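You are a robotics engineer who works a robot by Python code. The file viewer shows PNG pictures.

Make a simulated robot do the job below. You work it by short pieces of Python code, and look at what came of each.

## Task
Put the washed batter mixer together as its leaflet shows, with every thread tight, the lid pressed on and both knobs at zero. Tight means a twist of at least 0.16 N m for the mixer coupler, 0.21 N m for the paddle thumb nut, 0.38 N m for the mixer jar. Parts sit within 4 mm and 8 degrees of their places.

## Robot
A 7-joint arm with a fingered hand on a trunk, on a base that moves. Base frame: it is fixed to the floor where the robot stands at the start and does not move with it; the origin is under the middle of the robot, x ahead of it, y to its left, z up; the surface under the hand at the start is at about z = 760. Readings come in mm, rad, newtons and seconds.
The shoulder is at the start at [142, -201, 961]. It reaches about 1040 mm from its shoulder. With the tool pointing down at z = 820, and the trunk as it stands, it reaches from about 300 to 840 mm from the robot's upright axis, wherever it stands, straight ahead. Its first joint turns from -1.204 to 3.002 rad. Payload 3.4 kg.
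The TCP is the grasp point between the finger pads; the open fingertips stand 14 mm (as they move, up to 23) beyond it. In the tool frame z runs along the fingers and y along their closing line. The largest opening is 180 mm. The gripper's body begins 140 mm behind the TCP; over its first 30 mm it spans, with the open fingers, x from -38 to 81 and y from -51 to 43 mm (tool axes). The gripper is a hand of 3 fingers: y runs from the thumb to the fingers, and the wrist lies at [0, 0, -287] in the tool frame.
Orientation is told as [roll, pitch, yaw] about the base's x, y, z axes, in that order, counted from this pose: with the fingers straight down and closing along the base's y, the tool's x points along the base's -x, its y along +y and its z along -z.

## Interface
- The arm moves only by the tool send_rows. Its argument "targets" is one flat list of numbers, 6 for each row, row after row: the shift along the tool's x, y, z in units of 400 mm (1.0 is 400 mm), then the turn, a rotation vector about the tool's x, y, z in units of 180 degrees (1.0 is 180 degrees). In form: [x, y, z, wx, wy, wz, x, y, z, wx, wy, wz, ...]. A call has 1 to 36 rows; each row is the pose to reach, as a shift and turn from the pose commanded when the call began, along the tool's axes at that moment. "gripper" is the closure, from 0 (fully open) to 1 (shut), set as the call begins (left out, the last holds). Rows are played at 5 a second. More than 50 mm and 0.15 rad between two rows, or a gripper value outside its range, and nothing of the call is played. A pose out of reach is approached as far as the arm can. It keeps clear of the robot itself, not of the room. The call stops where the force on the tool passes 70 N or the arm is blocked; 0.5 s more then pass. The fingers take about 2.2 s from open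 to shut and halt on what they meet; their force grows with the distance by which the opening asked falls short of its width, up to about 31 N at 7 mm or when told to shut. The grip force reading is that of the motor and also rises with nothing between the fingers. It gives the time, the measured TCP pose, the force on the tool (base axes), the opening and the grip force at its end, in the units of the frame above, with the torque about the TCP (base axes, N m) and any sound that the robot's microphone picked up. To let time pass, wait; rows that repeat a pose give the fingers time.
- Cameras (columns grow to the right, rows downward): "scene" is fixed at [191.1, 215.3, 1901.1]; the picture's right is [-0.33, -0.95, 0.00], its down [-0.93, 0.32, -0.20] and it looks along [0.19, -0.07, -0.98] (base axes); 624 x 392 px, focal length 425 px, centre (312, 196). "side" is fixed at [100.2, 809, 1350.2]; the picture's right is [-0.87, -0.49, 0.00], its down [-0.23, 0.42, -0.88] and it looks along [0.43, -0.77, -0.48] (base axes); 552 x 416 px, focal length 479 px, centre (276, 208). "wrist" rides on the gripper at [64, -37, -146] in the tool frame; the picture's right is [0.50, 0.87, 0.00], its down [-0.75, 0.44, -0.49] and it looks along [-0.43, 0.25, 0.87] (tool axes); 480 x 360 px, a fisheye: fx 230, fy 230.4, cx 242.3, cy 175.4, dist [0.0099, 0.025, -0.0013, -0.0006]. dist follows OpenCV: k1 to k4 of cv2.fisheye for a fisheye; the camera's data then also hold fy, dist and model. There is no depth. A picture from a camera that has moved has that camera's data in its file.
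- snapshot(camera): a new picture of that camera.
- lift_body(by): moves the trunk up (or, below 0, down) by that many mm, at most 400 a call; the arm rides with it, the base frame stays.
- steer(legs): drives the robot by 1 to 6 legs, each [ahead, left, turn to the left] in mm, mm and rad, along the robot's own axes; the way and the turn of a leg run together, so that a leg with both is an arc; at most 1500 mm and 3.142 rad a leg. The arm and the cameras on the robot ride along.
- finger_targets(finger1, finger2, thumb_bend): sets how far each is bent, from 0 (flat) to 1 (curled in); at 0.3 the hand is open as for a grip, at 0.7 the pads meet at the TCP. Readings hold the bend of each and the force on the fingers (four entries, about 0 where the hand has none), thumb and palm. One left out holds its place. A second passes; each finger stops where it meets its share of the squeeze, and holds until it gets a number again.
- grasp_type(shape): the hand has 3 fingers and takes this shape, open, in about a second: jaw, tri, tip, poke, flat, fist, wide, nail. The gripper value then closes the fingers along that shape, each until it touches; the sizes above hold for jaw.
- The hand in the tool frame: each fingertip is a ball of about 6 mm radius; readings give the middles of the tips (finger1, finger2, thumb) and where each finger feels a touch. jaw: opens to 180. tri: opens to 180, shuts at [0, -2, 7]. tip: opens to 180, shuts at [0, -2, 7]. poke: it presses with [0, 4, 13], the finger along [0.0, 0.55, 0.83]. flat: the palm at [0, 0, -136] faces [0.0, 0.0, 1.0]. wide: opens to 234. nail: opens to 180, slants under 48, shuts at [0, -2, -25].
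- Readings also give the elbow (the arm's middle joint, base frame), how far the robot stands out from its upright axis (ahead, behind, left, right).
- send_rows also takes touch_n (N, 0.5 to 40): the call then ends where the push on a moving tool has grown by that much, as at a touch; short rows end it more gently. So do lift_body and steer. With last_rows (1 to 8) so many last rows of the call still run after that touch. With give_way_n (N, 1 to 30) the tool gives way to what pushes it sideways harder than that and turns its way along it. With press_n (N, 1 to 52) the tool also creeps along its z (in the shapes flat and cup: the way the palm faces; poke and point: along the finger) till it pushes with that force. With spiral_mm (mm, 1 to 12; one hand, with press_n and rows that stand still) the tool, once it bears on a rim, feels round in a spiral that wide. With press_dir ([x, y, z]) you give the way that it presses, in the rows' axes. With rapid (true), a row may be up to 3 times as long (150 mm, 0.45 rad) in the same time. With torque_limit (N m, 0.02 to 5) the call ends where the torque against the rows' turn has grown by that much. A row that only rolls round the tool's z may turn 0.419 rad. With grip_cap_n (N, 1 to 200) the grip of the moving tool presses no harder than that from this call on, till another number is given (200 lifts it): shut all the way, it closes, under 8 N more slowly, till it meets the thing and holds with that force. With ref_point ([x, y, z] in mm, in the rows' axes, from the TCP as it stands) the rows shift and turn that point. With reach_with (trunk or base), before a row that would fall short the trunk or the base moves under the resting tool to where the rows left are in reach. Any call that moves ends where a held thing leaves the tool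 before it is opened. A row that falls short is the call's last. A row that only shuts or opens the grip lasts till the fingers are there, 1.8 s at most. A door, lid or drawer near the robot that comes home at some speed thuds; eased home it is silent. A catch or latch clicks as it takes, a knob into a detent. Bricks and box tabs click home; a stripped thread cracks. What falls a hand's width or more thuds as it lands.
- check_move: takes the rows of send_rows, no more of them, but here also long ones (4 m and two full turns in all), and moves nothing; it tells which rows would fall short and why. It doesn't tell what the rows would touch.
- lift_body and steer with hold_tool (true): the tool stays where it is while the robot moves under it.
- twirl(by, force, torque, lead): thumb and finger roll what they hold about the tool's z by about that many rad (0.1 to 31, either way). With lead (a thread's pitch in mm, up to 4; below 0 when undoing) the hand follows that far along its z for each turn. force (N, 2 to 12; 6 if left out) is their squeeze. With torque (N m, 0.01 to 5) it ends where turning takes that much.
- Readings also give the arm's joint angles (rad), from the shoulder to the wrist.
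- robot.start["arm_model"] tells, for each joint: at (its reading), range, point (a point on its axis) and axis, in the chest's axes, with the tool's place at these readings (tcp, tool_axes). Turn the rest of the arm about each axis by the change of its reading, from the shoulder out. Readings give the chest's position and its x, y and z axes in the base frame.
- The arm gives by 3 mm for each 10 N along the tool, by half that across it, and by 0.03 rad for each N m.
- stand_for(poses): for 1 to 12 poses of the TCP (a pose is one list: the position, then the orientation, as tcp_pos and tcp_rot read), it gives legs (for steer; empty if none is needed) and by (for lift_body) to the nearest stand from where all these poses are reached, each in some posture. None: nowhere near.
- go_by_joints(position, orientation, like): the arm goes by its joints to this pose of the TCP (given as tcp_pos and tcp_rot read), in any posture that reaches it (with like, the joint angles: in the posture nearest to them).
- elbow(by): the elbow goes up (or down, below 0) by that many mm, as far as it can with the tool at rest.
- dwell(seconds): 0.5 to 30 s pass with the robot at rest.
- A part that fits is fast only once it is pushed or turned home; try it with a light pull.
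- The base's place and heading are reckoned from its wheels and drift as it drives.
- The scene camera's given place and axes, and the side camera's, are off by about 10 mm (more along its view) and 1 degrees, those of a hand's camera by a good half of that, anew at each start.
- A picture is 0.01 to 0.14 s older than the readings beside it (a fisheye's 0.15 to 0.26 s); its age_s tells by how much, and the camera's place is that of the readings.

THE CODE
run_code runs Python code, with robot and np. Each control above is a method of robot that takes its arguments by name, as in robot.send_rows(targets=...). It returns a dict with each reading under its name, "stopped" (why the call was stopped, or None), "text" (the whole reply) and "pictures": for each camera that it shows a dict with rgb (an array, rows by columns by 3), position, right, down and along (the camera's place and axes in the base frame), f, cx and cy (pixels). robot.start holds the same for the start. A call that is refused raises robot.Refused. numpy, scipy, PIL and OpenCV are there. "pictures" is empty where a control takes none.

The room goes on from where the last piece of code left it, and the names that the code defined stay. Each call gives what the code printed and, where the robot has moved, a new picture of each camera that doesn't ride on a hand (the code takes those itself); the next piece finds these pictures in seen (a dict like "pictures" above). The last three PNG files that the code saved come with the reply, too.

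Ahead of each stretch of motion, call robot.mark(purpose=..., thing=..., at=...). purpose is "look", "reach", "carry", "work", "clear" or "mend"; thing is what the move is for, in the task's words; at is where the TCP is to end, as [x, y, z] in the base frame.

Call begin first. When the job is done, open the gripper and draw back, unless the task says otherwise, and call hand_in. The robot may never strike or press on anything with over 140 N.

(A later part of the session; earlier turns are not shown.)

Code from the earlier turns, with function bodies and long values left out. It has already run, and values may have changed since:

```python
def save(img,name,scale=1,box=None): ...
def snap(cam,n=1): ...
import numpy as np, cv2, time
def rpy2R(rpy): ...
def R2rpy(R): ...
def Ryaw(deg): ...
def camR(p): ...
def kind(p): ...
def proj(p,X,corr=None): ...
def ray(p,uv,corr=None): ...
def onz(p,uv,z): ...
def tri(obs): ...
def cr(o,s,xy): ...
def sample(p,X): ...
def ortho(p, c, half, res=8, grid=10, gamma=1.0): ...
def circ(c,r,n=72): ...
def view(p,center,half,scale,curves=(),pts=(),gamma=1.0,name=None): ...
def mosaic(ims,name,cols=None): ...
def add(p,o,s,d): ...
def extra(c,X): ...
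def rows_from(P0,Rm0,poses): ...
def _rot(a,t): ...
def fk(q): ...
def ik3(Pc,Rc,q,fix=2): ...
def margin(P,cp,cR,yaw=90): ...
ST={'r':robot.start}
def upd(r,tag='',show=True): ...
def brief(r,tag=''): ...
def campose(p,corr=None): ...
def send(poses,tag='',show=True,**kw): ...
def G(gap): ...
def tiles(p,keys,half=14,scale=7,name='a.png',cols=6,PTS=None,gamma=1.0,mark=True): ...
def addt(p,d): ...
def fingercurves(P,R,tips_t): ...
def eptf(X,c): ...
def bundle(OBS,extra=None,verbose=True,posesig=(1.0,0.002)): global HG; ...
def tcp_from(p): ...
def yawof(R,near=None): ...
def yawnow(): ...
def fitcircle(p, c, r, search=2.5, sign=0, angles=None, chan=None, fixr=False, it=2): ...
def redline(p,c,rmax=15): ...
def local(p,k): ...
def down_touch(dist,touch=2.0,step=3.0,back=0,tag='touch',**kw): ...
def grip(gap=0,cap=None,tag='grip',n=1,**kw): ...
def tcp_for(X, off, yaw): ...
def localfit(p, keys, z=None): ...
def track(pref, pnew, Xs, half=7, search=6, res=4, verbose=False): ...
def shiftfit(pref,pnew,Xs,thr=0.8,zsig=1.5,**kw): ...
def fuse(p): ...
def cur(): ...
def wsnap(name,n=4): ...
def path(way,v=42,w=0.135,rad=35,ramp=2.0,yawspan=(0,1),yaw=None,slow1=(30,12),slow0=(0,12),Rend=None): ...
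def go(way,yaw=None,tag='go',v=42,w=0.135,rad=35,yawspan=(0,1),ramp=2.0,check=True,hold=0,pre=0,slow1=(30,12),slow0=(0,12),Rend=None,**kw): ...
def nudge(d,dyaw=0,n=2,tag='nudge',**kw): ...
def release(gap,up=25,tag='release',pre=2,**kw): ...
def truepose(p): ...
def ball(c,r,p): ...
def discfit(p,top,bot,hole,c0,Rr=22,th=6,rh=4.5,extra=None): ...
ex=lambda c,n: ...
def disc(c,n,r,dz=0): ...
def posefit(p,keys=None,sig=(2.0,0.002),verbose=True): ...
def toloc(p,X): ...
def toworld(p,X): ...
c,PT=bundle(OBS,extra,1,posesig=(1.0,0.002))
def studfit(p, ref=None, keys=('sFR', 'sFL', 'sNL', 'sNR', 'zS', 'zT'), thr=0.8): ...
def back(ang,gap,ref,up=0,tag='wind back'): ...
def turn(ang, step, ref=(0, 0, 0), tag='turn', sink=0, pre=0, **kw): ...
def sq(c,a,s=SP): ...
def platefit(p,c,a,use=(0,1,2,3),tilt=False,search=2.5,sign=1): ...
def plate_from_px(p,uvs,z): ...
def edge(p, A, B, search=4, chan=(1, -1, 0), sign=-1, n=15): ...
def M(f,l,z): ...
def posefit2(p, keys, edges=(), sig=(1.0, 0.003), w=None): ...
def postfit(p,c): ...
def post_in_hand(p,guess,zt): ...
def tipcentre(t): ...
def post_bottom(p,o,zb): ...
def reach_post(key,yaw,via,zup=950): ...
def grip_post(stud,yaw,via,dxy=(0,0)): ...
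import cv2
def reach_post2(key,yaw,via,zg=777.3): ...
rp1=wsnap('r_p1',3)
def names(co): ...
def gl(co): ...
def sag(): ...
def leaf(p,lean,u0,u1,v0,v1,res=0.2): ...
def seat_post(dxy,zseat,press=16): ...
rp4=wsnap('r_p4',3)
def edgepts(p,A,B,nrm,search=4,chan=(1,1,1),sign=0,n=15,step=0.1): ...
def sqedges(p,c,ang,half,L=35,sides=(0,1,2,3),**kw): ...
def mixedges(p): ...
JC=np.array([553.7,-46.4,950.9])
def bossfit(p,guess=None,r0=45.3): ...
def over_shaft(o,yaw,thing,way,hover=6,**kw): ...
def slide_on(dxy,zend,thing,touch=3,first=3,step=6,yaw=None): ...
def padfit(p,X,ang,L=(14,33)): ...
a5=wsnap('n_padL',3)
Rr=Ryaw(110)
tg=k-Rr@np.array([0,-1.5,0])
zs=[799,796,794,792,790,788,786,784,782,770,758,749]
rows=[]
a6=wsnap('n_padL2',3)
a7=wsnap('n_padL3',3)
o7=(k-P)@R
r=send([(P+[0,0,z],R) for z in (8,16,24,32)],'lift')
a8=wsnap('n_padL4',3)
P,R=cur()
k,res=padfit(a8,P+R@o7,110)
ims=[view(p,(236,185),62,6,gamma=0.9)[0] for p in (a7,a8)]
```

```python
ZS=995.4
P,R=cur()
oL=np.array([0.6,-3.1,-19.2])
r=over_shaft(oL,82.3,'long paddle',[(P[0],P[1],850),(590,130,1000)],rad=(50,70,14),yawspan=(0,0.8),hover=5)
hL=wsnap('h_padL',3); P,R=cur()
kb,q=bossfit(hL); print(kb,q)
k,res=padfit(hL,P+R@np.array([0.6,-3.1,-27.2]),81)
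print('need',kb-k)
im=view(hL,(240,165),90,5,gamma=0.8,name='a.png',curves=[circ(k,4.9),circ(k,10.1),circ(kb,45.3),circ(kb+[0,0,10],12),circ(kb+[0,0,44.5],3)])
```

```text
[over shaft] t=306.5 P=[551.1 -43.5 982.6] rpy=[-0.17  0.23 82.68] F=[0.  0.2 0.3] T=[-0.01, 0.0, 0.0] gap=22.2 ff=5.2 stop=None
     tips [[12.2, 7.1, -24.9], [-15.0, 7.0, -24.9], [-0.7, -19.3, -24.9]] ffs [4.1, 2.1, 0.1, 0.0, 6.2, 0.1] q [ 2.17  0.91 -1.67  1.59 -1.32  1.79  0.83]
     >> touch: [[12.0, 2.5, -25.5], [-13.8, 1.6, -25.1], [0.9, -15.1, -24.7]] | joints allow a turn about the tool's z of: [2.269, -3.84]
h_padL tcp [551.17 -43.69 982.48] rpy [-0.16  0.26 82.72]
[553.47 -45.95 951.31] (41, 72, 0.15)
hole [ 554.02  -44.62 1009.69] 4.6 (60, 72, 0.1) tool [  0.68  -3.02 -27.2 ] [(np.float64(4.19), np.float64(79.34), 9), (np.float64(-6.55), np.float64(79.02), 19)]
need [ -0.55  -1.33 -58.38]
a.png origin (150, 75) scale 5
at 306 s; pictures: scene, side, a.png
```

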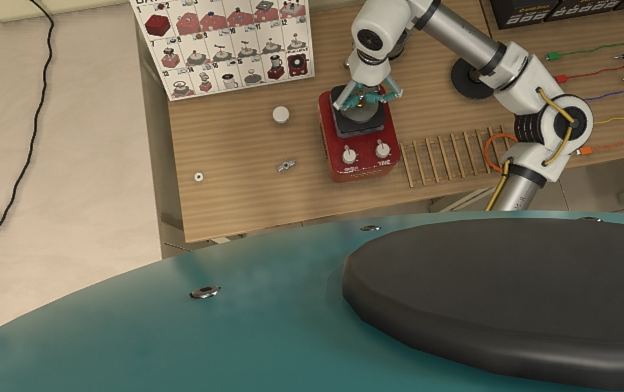

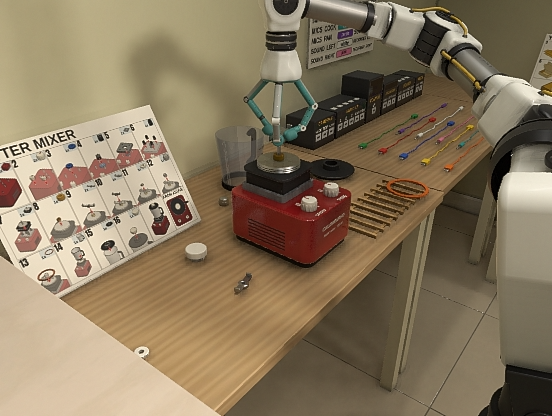

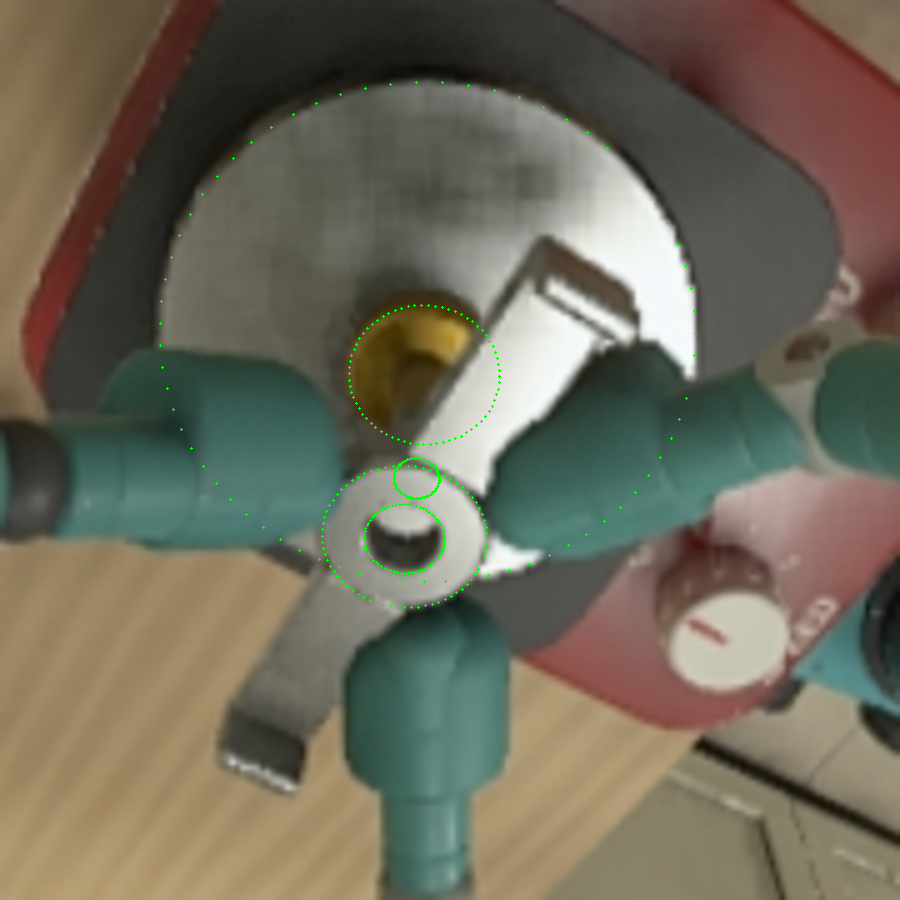

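```python
r=slide_on((-0.7,-1.9),951.3+10-19.2,'long paddle',touch=2,yaw=84.3)
```

```text
[slide on] t=309.3 P=[550.8 -47.7 943.3] rpy=[-0.17 -0.17 84.05] F=[-0.1  0.2  0.8] T=[0.0, -0.02, 0.0] gap=22.7 ff=5.0 stop=stopped in row 9: the force on the tool changed by as much as was asked; the commanded pose now lies on the row's line, as far along as the tool got
     tips [[12.2, 7.1, -24.9], [-15.0, 7.0, -24.9], [-0.2, -19.0, -26.1]] ffs [4.5, 2.2, 0.0, 0.0, 6.6, 0.1] q [ 2.11  0.94 -1.67  1.64 -1.36  1.73  0.81]
     >> touch: [[11.2, 3.2, -24.2], [-14.7, 3.0, -24.2], [0.2, -14.9, -26.1]] | joints allow a turn about the tool's z of: [2.269, -3.665] | stopped in row 9: the force on the tool changed by as much as was asked; the commanded pose now lies on the row's line, as far along as the tool got
heard None
at 309 s; pictures: scene, side
```

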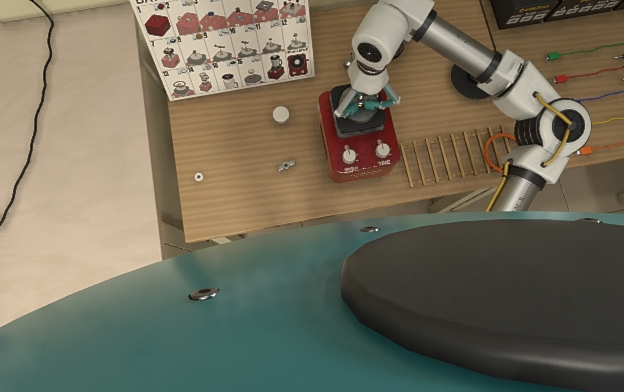

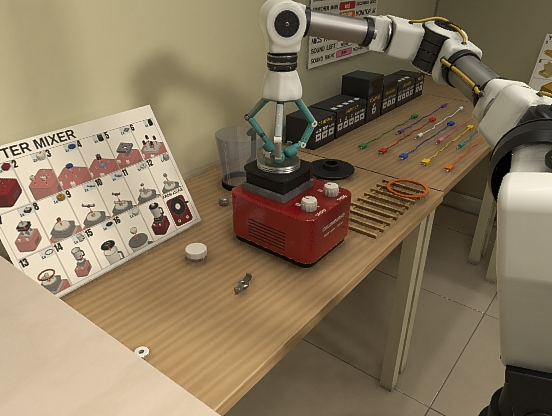

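```python
sL=wsnap('s_padL',3); P,R=cur()
kb,q=bossfit(sL); print(kb,q)
k,rr,q=fitcircle(sL,kb+[0,0,18],10.1,search=2,sign=0,it=3); print(k,rr,q)
im=view(sL,(240,185),90,5,gamma=0.8,name='b.png',curves=[circ(kb+[0,0,18],10.1),circ(kb,45.3),circ(kb+[0,0,44.5],3),np.array([kb+[0,0,17]+s*np.array([np.cos(np.radians(81)),np.sin(np.radians(81)),0]) for s in np.arange(-38,38,1.)])])
X=PT['padS']; yw=95; tg=X-Ryaw(yw)@np.array([0,-2,0])
robot.mark(purpose='reach',thing='short paddle',at=[float(tg[0]),float(tg[1]),742.])
r=go([(P[0],P[1],996),(tg[0]+5,tg[1]-25,996),(tg[0],tg[1],850),(tg[0],tg[1],749)],yaw=yw,pre=2,slow0=(10,12),rad=(12,50,45),yawspan=(0.2,0.85),gripper=G(46.5),tag='to padS')
print(r.get('heard'))
c1=wsnap('r_padS',3); P,R=cur()
k,res=padfit(c1,X,95,L=(13,22))
im=view(c1,(240,185),80,6,gamma=0.8,name='a.png',curves=[circ(k,4.8),circ(k,10.3)])
```

```text
s_padL tcp [550.75 -47.09 943.19] rpy [-0.06 -0.16 84.15]
[553.93 -47.24 950.85] (45, 72, 0.11)
[553.57 -46.55 968.85] 10.429647095677359 (37, 72, 0.31)
b.png origin (150, 95) scale 5
[to padS] t=314.6 P=[517.6 159.3 750. ] rpy=[ 0.23  0.11 95.  ] F=[ 0.4  0.1 -0.2] T=[0.02, 0.02, -0.02] gap=46.9 ff=0.0 stop=None
     tips [[25.8, 15.3, -24.8], [-25.7, 15.1, -24.6], [-0.8, -30.1, -24.7]] ffs [0.1, 0.0, 0.0, 0.0, 0.1, 0.0] q [ 1.82  0.53 -1.78  1.71 -1.54  1.39  1.08]
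     >> joints allow a turn about the tool's z of: [1.92, -4.014]
None
r_padS tcp [517.5  159.18 750.05] rpy [ 0.37  0.08 95.06]
hole [519.25 158.17 768.51] 4.89 (72, 72, 0.08) tool [  1.19  -1.53 -18.47] [(np.float64(5.15), np.float64(96.03), 20), (np.float64(-5.5), np.float64(95.73), 20)]
a.png origin (160, 105) scale 6
at 315 s; pictures: scene, side, b.png, a.png
```

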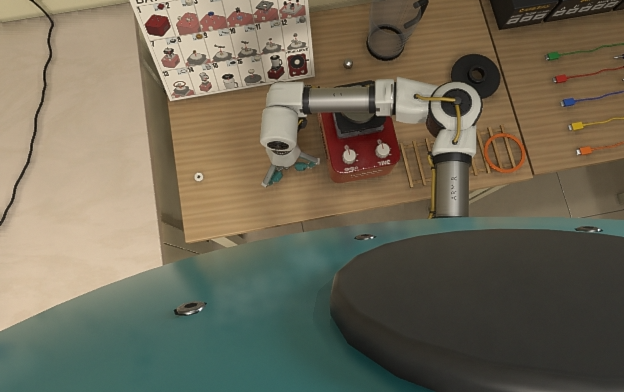

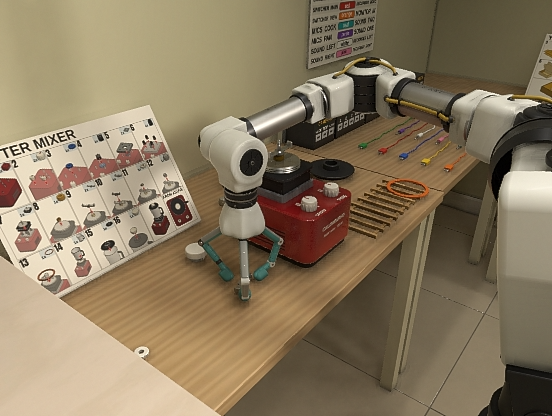

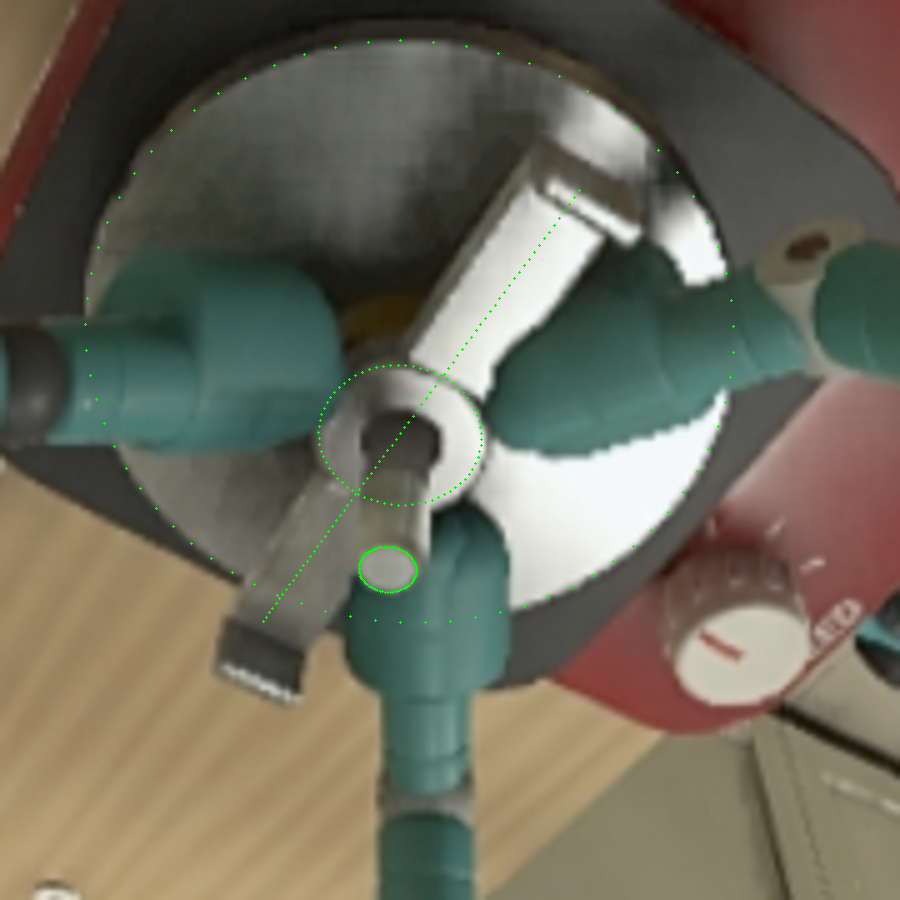

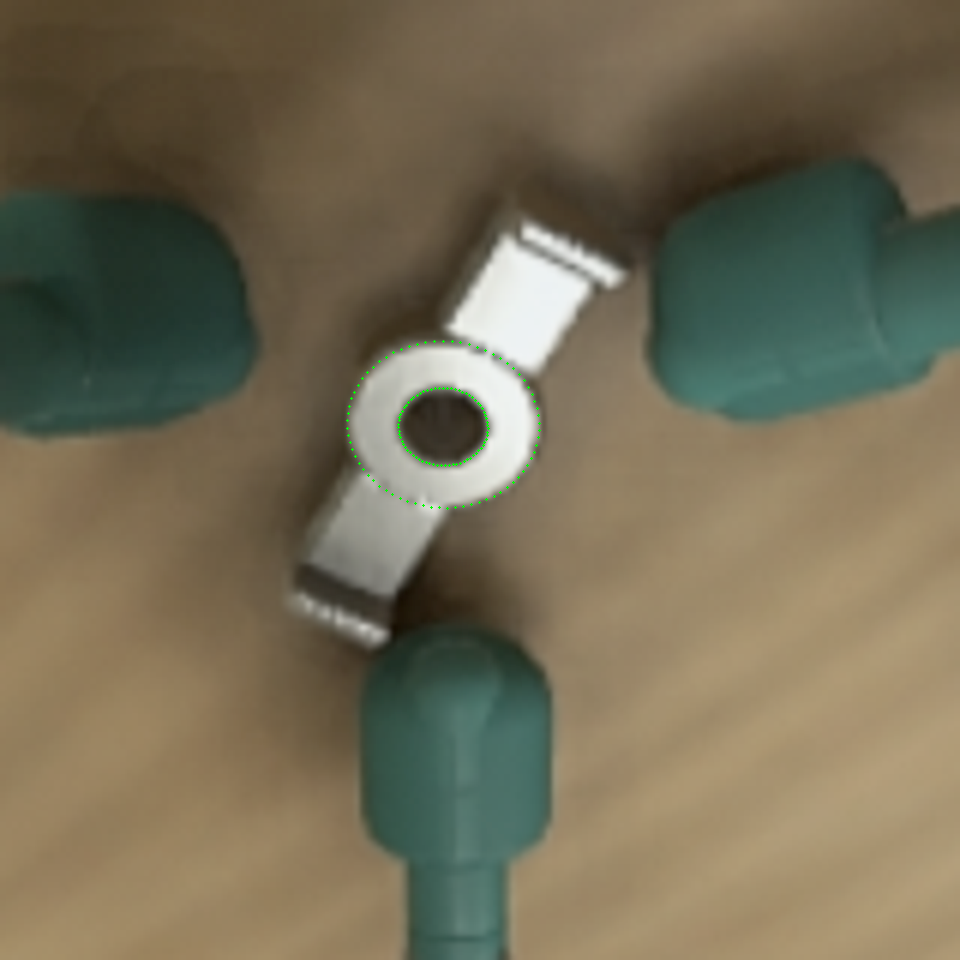

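```python
E=np.array(ST['r']['elbow']); P,R=cur(); Wr=P+R@np.array([0,0,-287.])
S_=np.array([JC[0],JC[1],995.4]); u_=(Wr-E)/np.linalg.norm(Wr-E); t_=(S_-E)@u_
print(E,Wr,t_,E+t_*u_,np.linalg.norm(S_-(E+t_*u_)))
d_=snap('side',4)
im=view(d_,(290,130),70,7,gamma=0.8,name='a.png',curves=[np.array([E+u_*t for t in np.arange(0,np.linalg.norm(Wr-E),5)]),np.array([S_-[0,0,z] for z in range(0,44,2)])])
```

```text
[ 412.1 -174.4 1104.1] [ 519.32  159.75 1037.04] 182.60888766351343 [ 466.9    -3.61 1069.82] 122.0829396201383
a.png origin (220, 60) scale 7
at 315 s; pictures: a.png
```

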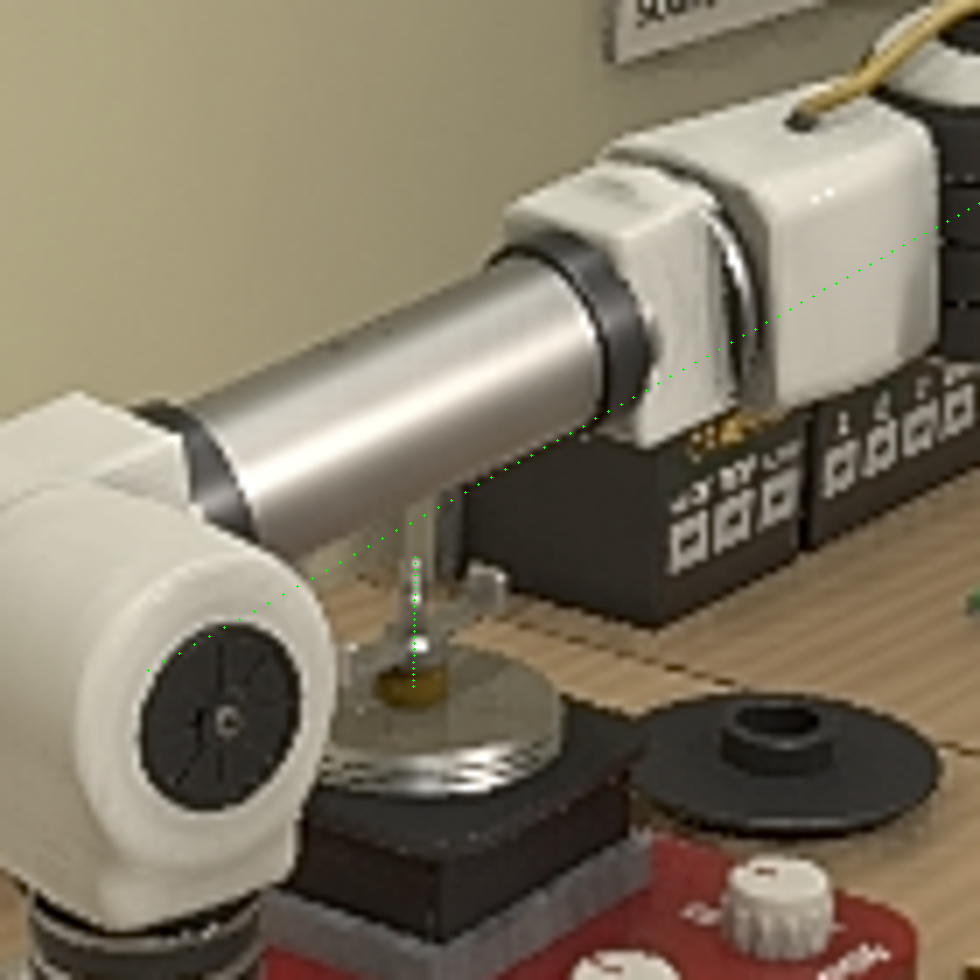

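```python
r=down_touch(12,2,2)
r=grip(0,cap=5,press_n=3)
c2=wsnap('g_padS',3); P,R=cur()
k,res=padfit(c2,np.array([P[0],P[1],768.6]),95.8,L=(13,22)); oS=(k-P)@R
im=view(c2,(236,185),62,6,gamma=0.9,name='a.png')
```

```text
[touch] t=316.3 P=[517.8 158.5 743.1] rpy=[ 0.11  0.11 95.  ] F=[0.6 0.8 2.1] T=[0.01, -0.02, 0.01] gap=47.4 ff=0.0 stop=stopped in row 6: the force on the tool changed by as much as was asked; the commanded pose now lies on the row's line, as far along as the tool got
     tips [[25.8, 15.3, -24.8], [-25.7, 15.1, -24.6], [-0.8, -30.1, -24.7]] ffs [0.0, 0.0, 0.1, 0.0, 1.7, 0.0] q [ 1.81  0.53 -1.78  1.71 -1.56  1.38  1.09]
     >> touch: [-, -, [-0.5, -27.8, -18.0]] | joints allow a turn about the tool's z of: [1.92, -4.014] | stopped in row 6: the force on the tool changed by as much as was asked; the commanded pose now lies on the row's line, as far along as the tool got
[grip] t=318.5 P=[518.2 158.6 742.6] rpy=[ 0.11  0.   95.  ] F=[0.6 1.  3.3] T=[-0.01, -0.01, 0.02] gap=21.6 ff=4.9 stop=None
     tips [[13.6, 9.3, -26.0], [-11.9, 7.7, -26.3], [-0.3, -17.9, -24.7]] ffs [2.9, 2.5, 0.0, 0.0, 8.3, 0.1] q [ 1.81  0.53 -1.78  1.71 -1.56  1.38  1.09]
     >> touch: [[13.0, 4.1, -26.3], [-11.4, 2.4, -26.6], [0.0, -14.6, -23.5]] | joints allow a turn about the tool's z of: [1.92, -4.014]
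g_padS tcp [518.03 158.79 742.45] rpy [ 0.2   0.11 94.96]
hole [520.31 157.05 768.6 ] 5.0 (72, 72, 0.09) tool [  1.99  -2.03 -26.15] [(np.float64(3.89), np.float64(94.49), 15), (np.float64(-5.64), np.float64(92.55), 16)]
a.png origin (174, 123) scale 6
at 319 s; pictures: scene, side, a.png
```

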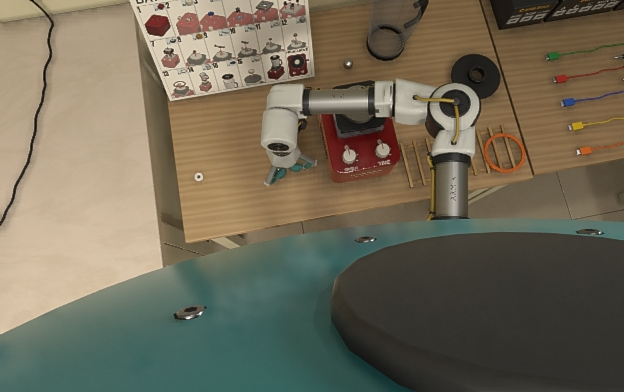

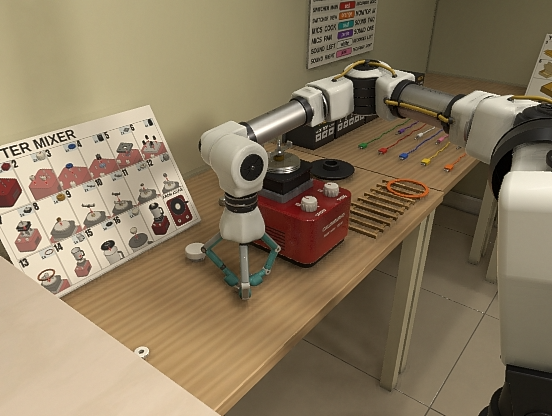

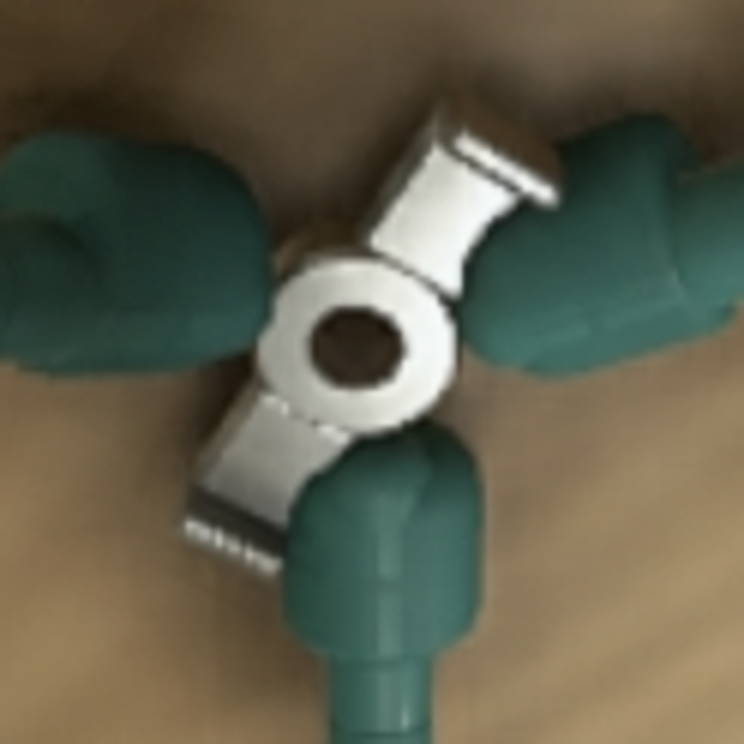

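```python
P,R=cur()
oS=np.array([2.6,-2.8,-19.2])
r=over_shaft(oS,83.5,'short paddle',[(P[0],P[1],900),(528,110,1002)],rad=(60,55,14),slow0=(16,8),yawspan=(0.1,0.8),hover=6.5)
hS=wsnap('h_padS',3); P,R=cur()
kb,q=bossfit(hS); print(kb,q)
k,res=padfit(hS,P+R@np.array([2.6,-2.8,-27.0]),81,L=(13,22))
print('need',kb-k)
ax_=np.array([np.cos(np.radians(81)),np.sin(np.radians(81)),0])
im=view(hS,(240,165),90,5,gamma=0.8,name='a.png',curves=[circ(k,4.9),circ(k,10.1),circ(kb,45.3),circ(kb+[0,0,18],10.1),circ(kb+[0,0,44.5],3),np.array([kb+[0,0,17.5]+s*ax_ for s in np.arange(-38,38,1.)]),np.array([k-[0,0,0.5]+s*ax_ for s in np.arange(-26,26,1.)])])
```

```text
[over shaft] t=322.4 P=[552.2 -44.2 981.5] rpy=[-0.29 -0.06 83.77] F=[ 1.  -0.3 -0.9] T=[0.01, 0.02, 0.02] gap=22.2 ff=5.4 stop=None
     tips [[14.1, 7.8, -24.2], [-12.0, 7.1, -25.7], [-0.3, -17.9, -24.7]] ffs [2.8, 2.8, 0.1, 0.0, 5.5, 0.0] q [ 2.11  0.91 -1.58  1.59 -1.35  1.82  0.82]
     >> touch: [[14.1, 4.4, -25.1], [-12.8, 3.1, -25.8], [0.8, -14.6, -25.2]] | joints allow a turn about the tool's z of: [2.269, -3.84]
h_padS tcp [551.73 -44.1  981.49] rpy [-0.07 -0.09 83.61]
[554.76 -47.02 951.11] (39, 72, 0.15)
hole [ 553.82  -46.98 1008.49] 4.69 (56, 72, 0.1) tool [  2.59  -2.42 -27.  ] [(np.float64(3.81), np.float64(80.95), 15), (np.float64(-6.59), np.float64(80.04), 14)]
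need [  0.94  -0.04 -57.37]
a.png origin (150, 75) scale 5
at 322 s; pictures: scene, side, a.png
```

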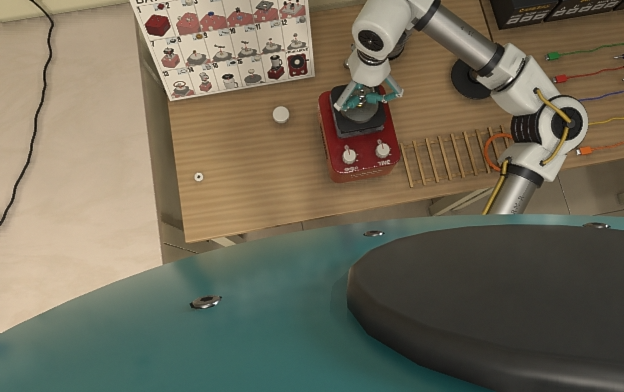

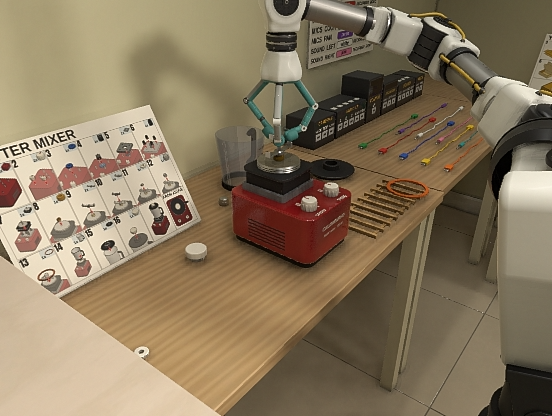

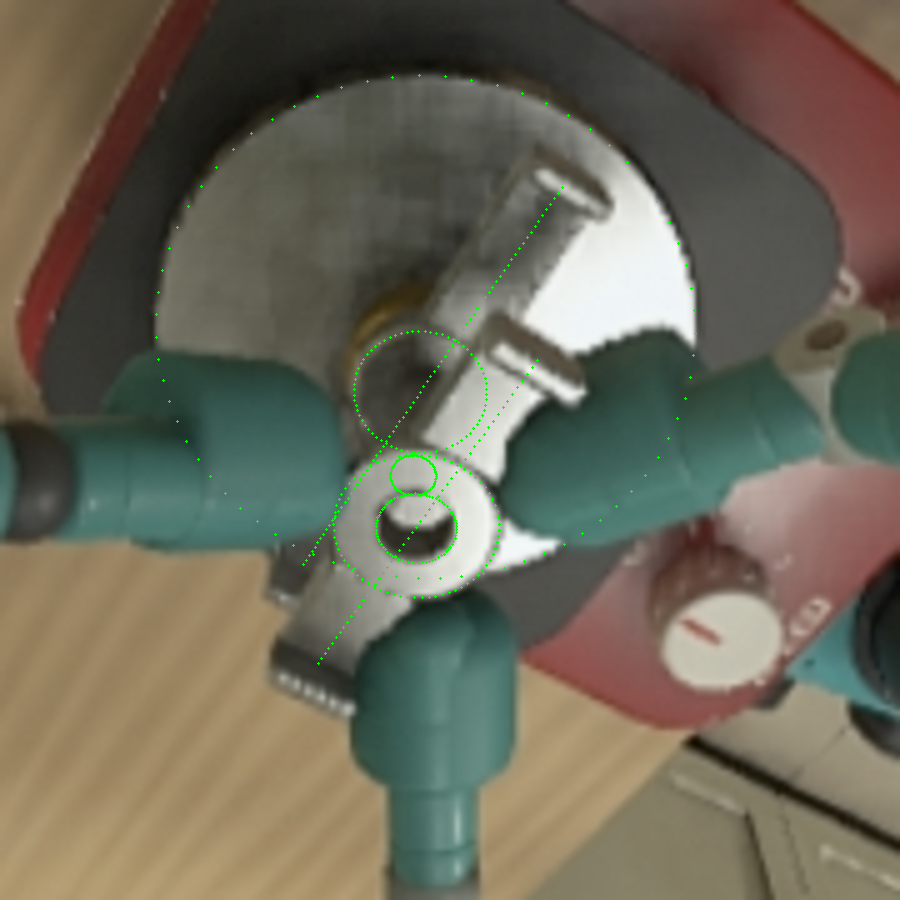

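```python
r=slide_on((0.7,-0.55),951.1+18.3-19.2,'short paddle',touch=2,yaw=84.3)
```

```text
[slide on] t=324.7 P=[551.7 -43.1 952.2] rpy=[ 0.   -0.06 84.22] F=[ 0.4  0.3 -0.1] T=[-0.02, 0.0, 0.03] gap=22.7 ff=4.9 stop=stopped in row 8: the force on the tool changed by as much as was asked; the commanded pose now lies on the row's line, as far along as the tool got
     tips [[15.8, 7.6, -25.9], [-12.0, 7.1, -25.7], [0.4, -18.3, -26.3]] ffs [3.1, 2.9, 0.0, 0.1, 5.8, 0.0] q [ 2.06  0.93 -1.59  1.62 -1.38  1.78  0.82]
     >> touch: [[14.5, 4.5, -26.2], [-12.1, 3.3, -25.9], [0.8, -13.2, -26.2]] | joints allow a turn about the tool's z of: [2.269, -3.84] | stopped in row 8: the force on the tool changed by as much as was asked; the commanded pose now lies on the row's line, as far along as the tool got
heard None
at 325 s; pictures: scene, side
```

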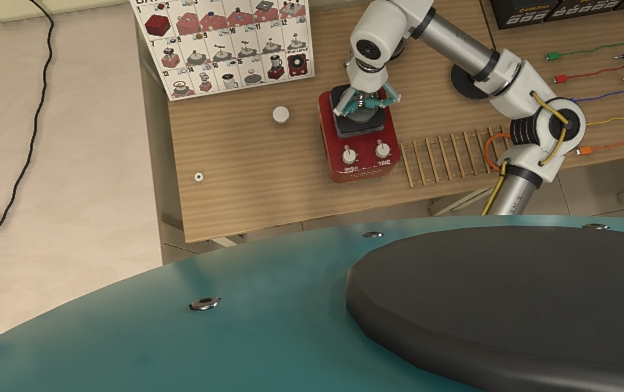

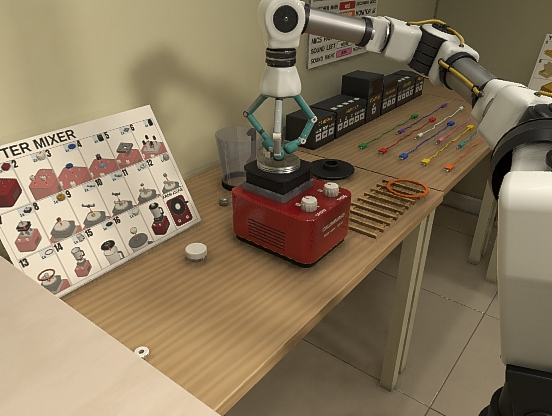

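```python
sS=wsnap('s_padS',3); P,R=cur()
kb,q=bossfit(sS); print(kb,q)
im=view(sS,(240,185),90,5,gamma=0.8,name='b.png',curves=[circ(kb+[0,0,27],10.1),circ(kb,45.3),circ(kb+[0,0,44.5],3),np.array([kb+[0,0,26]+s*ax_ for s in np.arange(-26,26,1.)])])
X=PT['washer']; yw=105; tg=X-Ryaw(yw)@np.array([0.8,1.2,0])
robot.mark(purpose='reach',thing='white washer',at=[float(tg[0]),float(tg[1]),742.])
r=go([(P[0],P[1],998),(560,130,998),(tg[0],tg[1]-8,850),(tg[0],tg[1],790),(tg[0],tg[1],749)],yaw=yw,pre=2,slow0=(10,12),rad=(12,70,45,20),yawspan=(0.2,0.75),gripper=G(40),tag='to washer')
print(r.get('heard'))
w1=wsnap('r_washer',3); P,R=cur()
k,rr,q=fitcircle(w1,X,4.8,search=3,sign=0,it=3); k2,r2,q2=fitcircle(w1,k,12,search=2,sign=-1,it=3); print((k-P)@R,rr,q,(k2-P)@R,r2,q2)
im=view(w1,(240,185),80,6,gamma=0.8,name='a.png',curves=[circ(k,4.8),circ(k2,r2),circ(k2-[0,0,5],r2)])
```

```text
s_padS tcp [551.59 -43.26 952.21] rpy [ 0.11 -0.05 84.18]
[553.86 -46.3  951.49] (43, 72, 0.12)
b.png origin (150, 95) scale 5
[to washer] t=330.8 P=[569.1 395.8 749.2] rpy=[  0.11  -0.06 105.08] F=[0.3 0.5 0.3] T=[-0.02, -0.01, 0.01] gap=40.0 ff=0.0 stop=None
     tips [[22.8, 13.1, -24.9], [-23.8, 13.7, -25.3], [0.7, -26.8, -25.0]] ffs [0.1, 0.0, 0.0, 0.0, 0.0, 0.0] q [ 1.76 -0.09 -1.71  1.03 -1.51  1.45  0.86]
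     >> joints allow a turn about the tool's z of: [2.094, -3.84]
None
r_washer tcp [569.03 395.87 749.  ] rpy [  0.21  -0.08 105.07]
[  0.78   1.61 -16.36] 4.669466541731379 (72, 72, 0.09) [  0.87   1.77 -16.35] 11.41516168498014 (52, 72, 0.18)
a.png origin (160, 105) scale 6
at 331 s; pictures: scene, side, b.png, a.png
```

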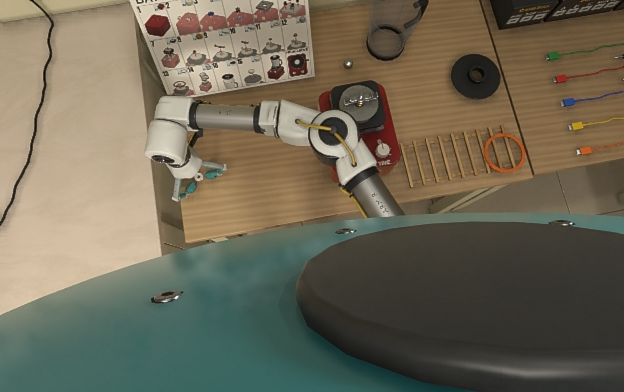

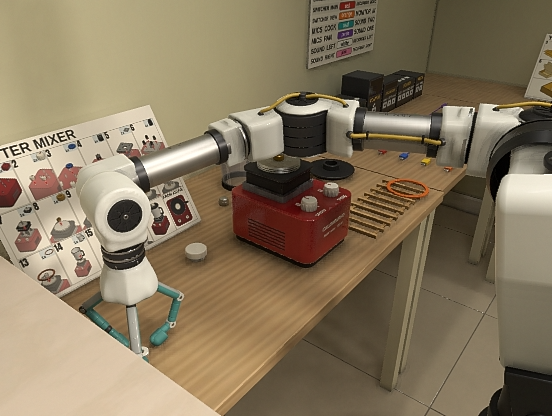

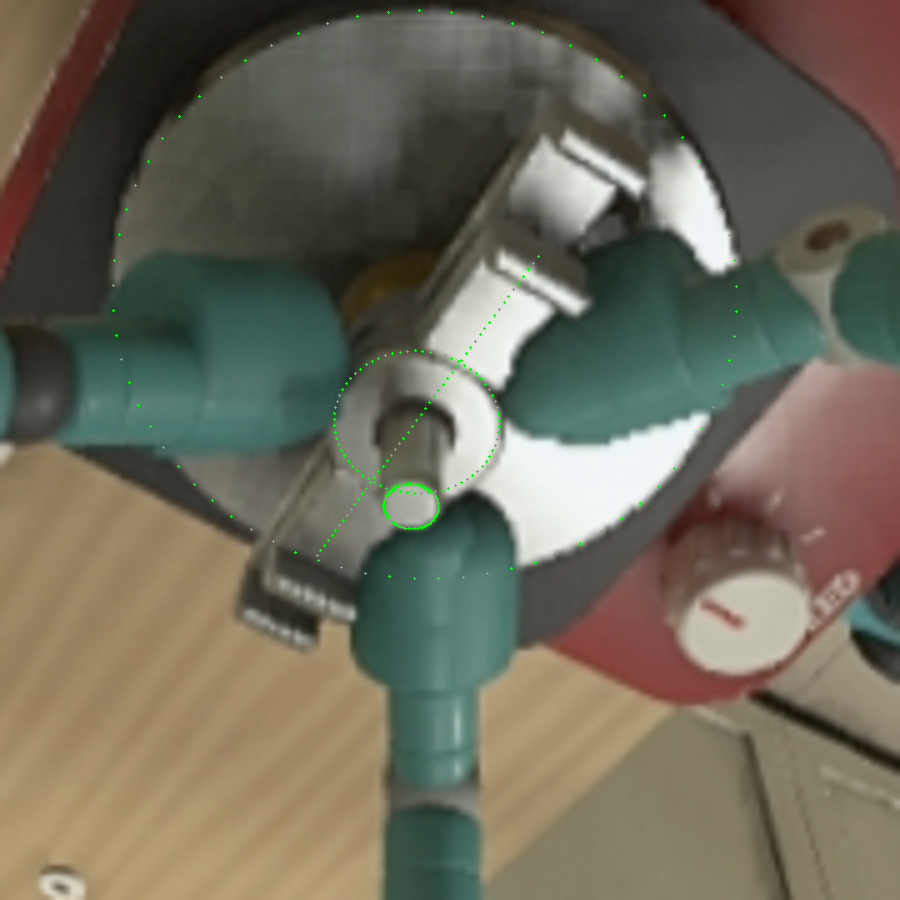

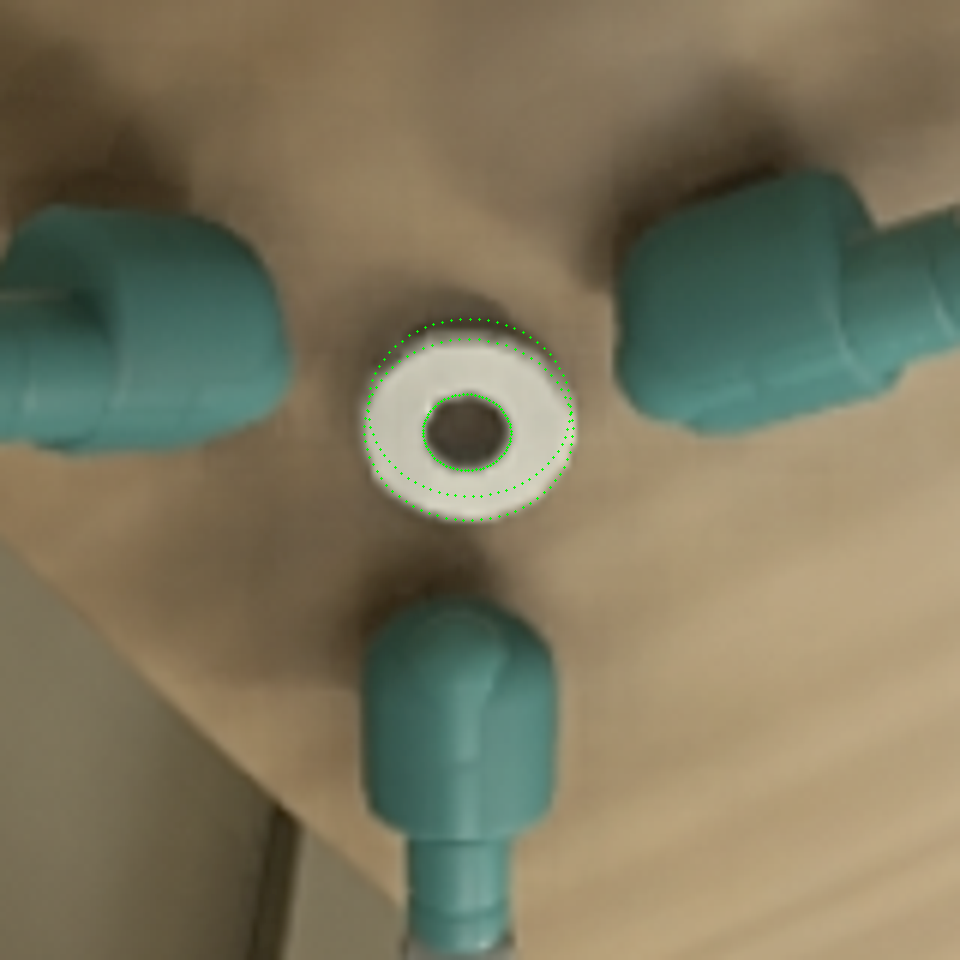

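```python
print(ST['r']['elbow'])
r=down_touch(11,2,2)
r=grip(0,cap=5,press_n=3)
w2=wsnap('g_washer',3); P,R=cur()
def washfit(p,zt):
    P,R=p['tcp'],p['Rt']
    k,rr,q=fitcircle(p,P+R@np.array([0.8,1.6,zt]),4.7,search=3,sign=0,it=3); k2,r2,q2=fitcircle(p,k,11.5,search=2,sign=-1,it=3); print((k-P)@R,rr,q,(k2-P)@R,r2,q2); return k,k2
washfit(w2,-23.5)
robot.mark(purpose='carry',thing='white washer',at=[553.7,-46.4,985.])
r=send([(P+[0,0,z],R) for z in (8,16,24)],'lift')
w3=wsnap('l_washer',3); washfit(w3,-23.5)
ims=[view(p,(238,185),45,8,gamma=0.9)[0] for p in (w2,w3)]
mosaic(ims,'a.png',2)
```

```text
[443.2, 61.6, 1079.5]
[touch] t=332.7 P=[569.6 395.3 742.9] rpy=[  0.06  -0.17 105.08] F=[ 0.5 -0.7  1.8] T=[0.02, -0.05, 0.02] gap=40.0 ff=0.0 stop=stopped in row 6: the force on the tool changed by as much as was asked; the commanded pose now lies on the row's line, as far along as the tool got
     tips [[22.8, 13.1, -24.9], [-23.8, 13.7, -25.3], [0.7, -26.8, -25.0]] ffs [0.0, 0.0, 0.0, 0.0, 1.8, 0.1] q [ 1.75 -0.09 -1.71  1.03 -1.52  1.44  0.86]
     >> touch: [-, -, [0.8, -26.5, -18.1]] | joints allow a turn about the tool's z of: [2.094, -3.84] | stopped in row 6: the force on the tool changed by as much as was asked; the commanded pose now lies on the row's line, as far along as the tool got
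[grip] t=334.4 P=[569.9 395.5 742.8] rpy=[  0.11  -0.17 105.08] F=[-0.3  0.9  2.8] T=[-0.01, -0.02, 0.01] gap=20.7 ff=5.0 stop=None
     tips [[14.5, 8.1, -25.9], [-12.9, 8.4, -25.5], [-0.2, -14.7, -26.4]] ffs [4.2, 3.8, 0.0, 0.1, 4.1, 0.0] q [ 1.75 -0.09 -1.71  1.03 -1.52  1.44  0.86]
     >> touch: [[11.7, 4.7, -22.3], [-10.4, 5.0, -22.5], [1.1, -11.3, -22.7]] | joints allow a turn about the tool's z of: [2.094, -3.84]
g_washer tcp [570.08 395.59 742.75] rpy [  0.13  -0.23 105.02]
[  1.05   0.77 -23.5 ] 4.677730120969301 (72, 72, 0.1) [  0.74   0.86 -23.5 ] 11.251839756621075 (44, 72, 0.22)
[lift] t=335.9 P=[571.2 395.6 764.3] rpy=[  0.11  -0.17 104.97] F=[-0.4 -0.3  0. ] T=[0.03, -0.04, -0.03] gap=2.4 ff=0.1 stop=stopped in row 3: the held thing left the tool; the commanded pose is now the measured one
     tips [[7.2, 3.8, -24.8], [-6.2, 4.1, -25.3], [-0.3, -7.2, -23.5]] ffs [0.0, 0.0, 0.0, 0.1, 0.0, 0.0] q [ 1.78 -0.09 -1.69  1.04 -1.5   1.47  0.86]
     >> joints allow a turn about the tool's z of: [2.094, -3.84] | stopped in row 3: the held thing left the tool; the commanded pose is now the measured one
l_washer tcp [570.22 396.03 764.55] rpy [  0.14  -0.13 105.03]
[  1.1    0.36 -23.5 ] 4.649716193393056 (33, 72, 0.48) [ -1.05   0.84 -23.5 ] 12.107281710363468 (19, 72, 0.55)
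at 336 s; pictures: scene, side, a.png
```

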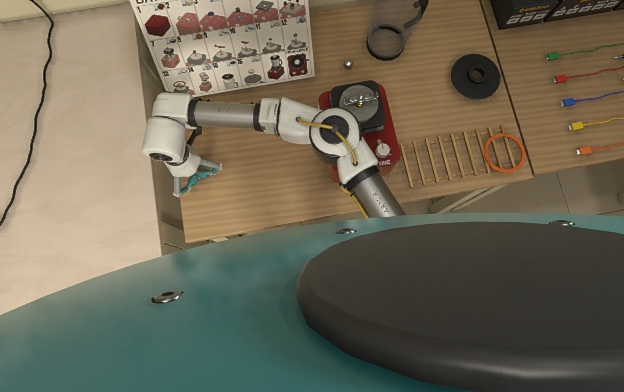

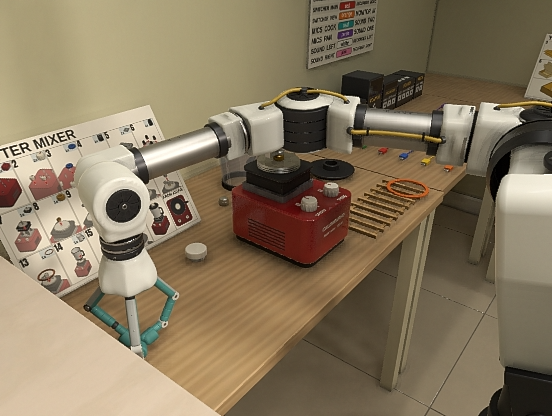

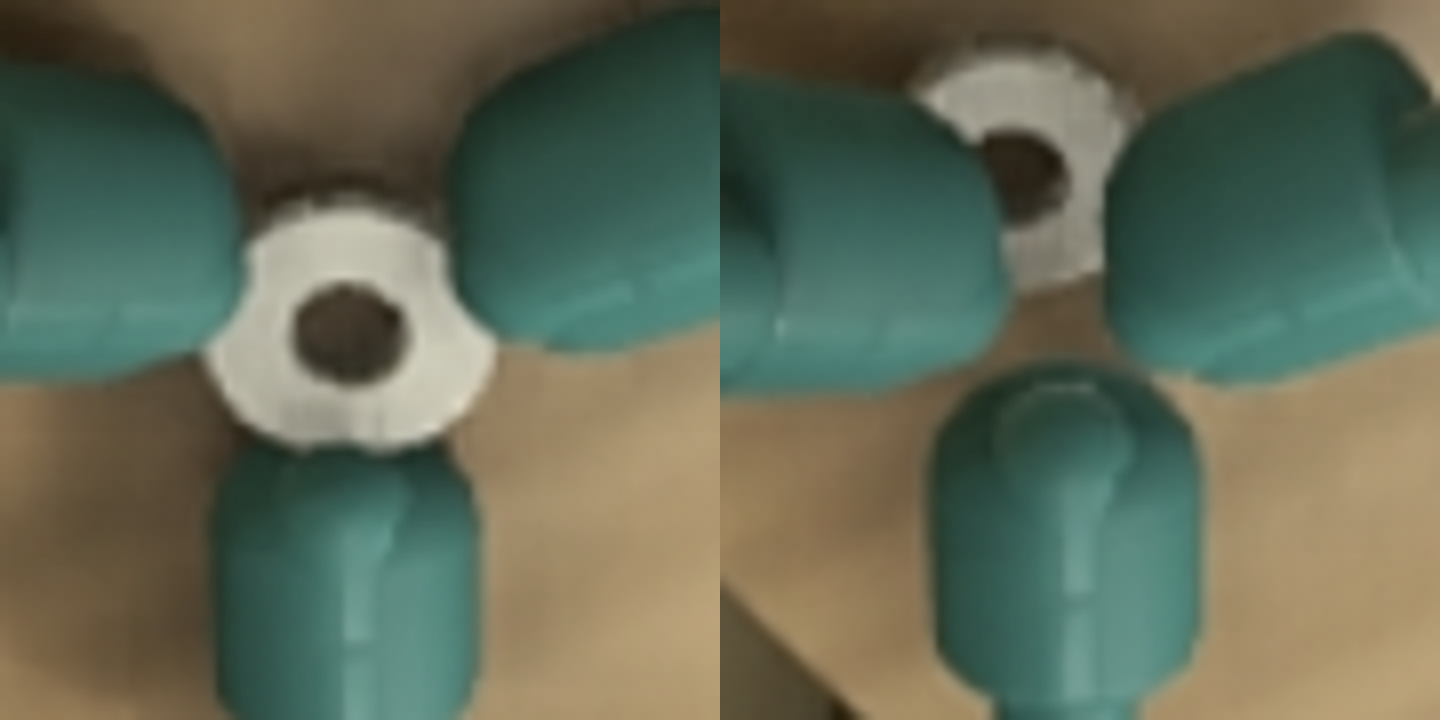

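```python
robot.mark(purpose='mend',thing='white washer',at=[570.,395.6,742.])
P,R=cur()
r=send([(P+[0,0,z],R) for z in (0,-3,-8,-13)],'reopen',gripper=G(36))
w4=wsnap('r_washer2',3); P,R=cur()
k,rr,q=fitcircle(w4,PT['washer']-[0,0,0.3],4.7,search=4,sign=0,it=3); k2,r2,q2=fitcircle(w4,k,11.5,search=2,sign=-1,it=3); print(k,(k-P)@R,rr,q,(k2-P)@R,r2,q2)
ims=[view(w4,(238,180),45,8,gamma=0.9)[0]]
for p in (a6,rp4,rp1):
    c=np.ravel(proj(p,PT['washer'])); d=np.linalg.norm(p['position']-PT['washer']); hh=int(round(20*230/d))
    ims.append(cv2.resize(view(p,c,hh,12,gamma=0.9)[0],(720,720),interpolation=cv2.INTER_CUBIC))
mosaic(ims,'a.png',2)
```

```text
[reopen] t=337.8 P=[569.8 396.1 750.9] rpy=[  0.11  -0.06 104.97] F=[-0.1 -0.1 -0.1] T=[-0.03, -0.02, 0.01] gap=35.4 ff=0.1 stop=None
     tips [[20.8, 12.2, -24.0], [-21.1, 11.6, -23.7], [-0.2, -25.2, -23.8]] ffs [0.1, 0.0, 0.0, 0.0, 0.0, 0.1] q [ 1.76 -0.09 -1.7   1.04 -1.51  1.45  0.86]
     >> joints allow a turn about the tool's z of: [2.094, -3.84]
r_washer2 tcp [569.39 396.22 750.9 ] rpy [  0.18  -0.09 105.06]
[567.34 393.51 765.06] [  2.06   2.73 -14.15] 3.9200994150210953 (25, 72, 0.47) [  2.43   3.83 -14.14] 13.012416136201225 (21, 72, 0.7)
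at 338 s; pictures: scene, side, a.png
```

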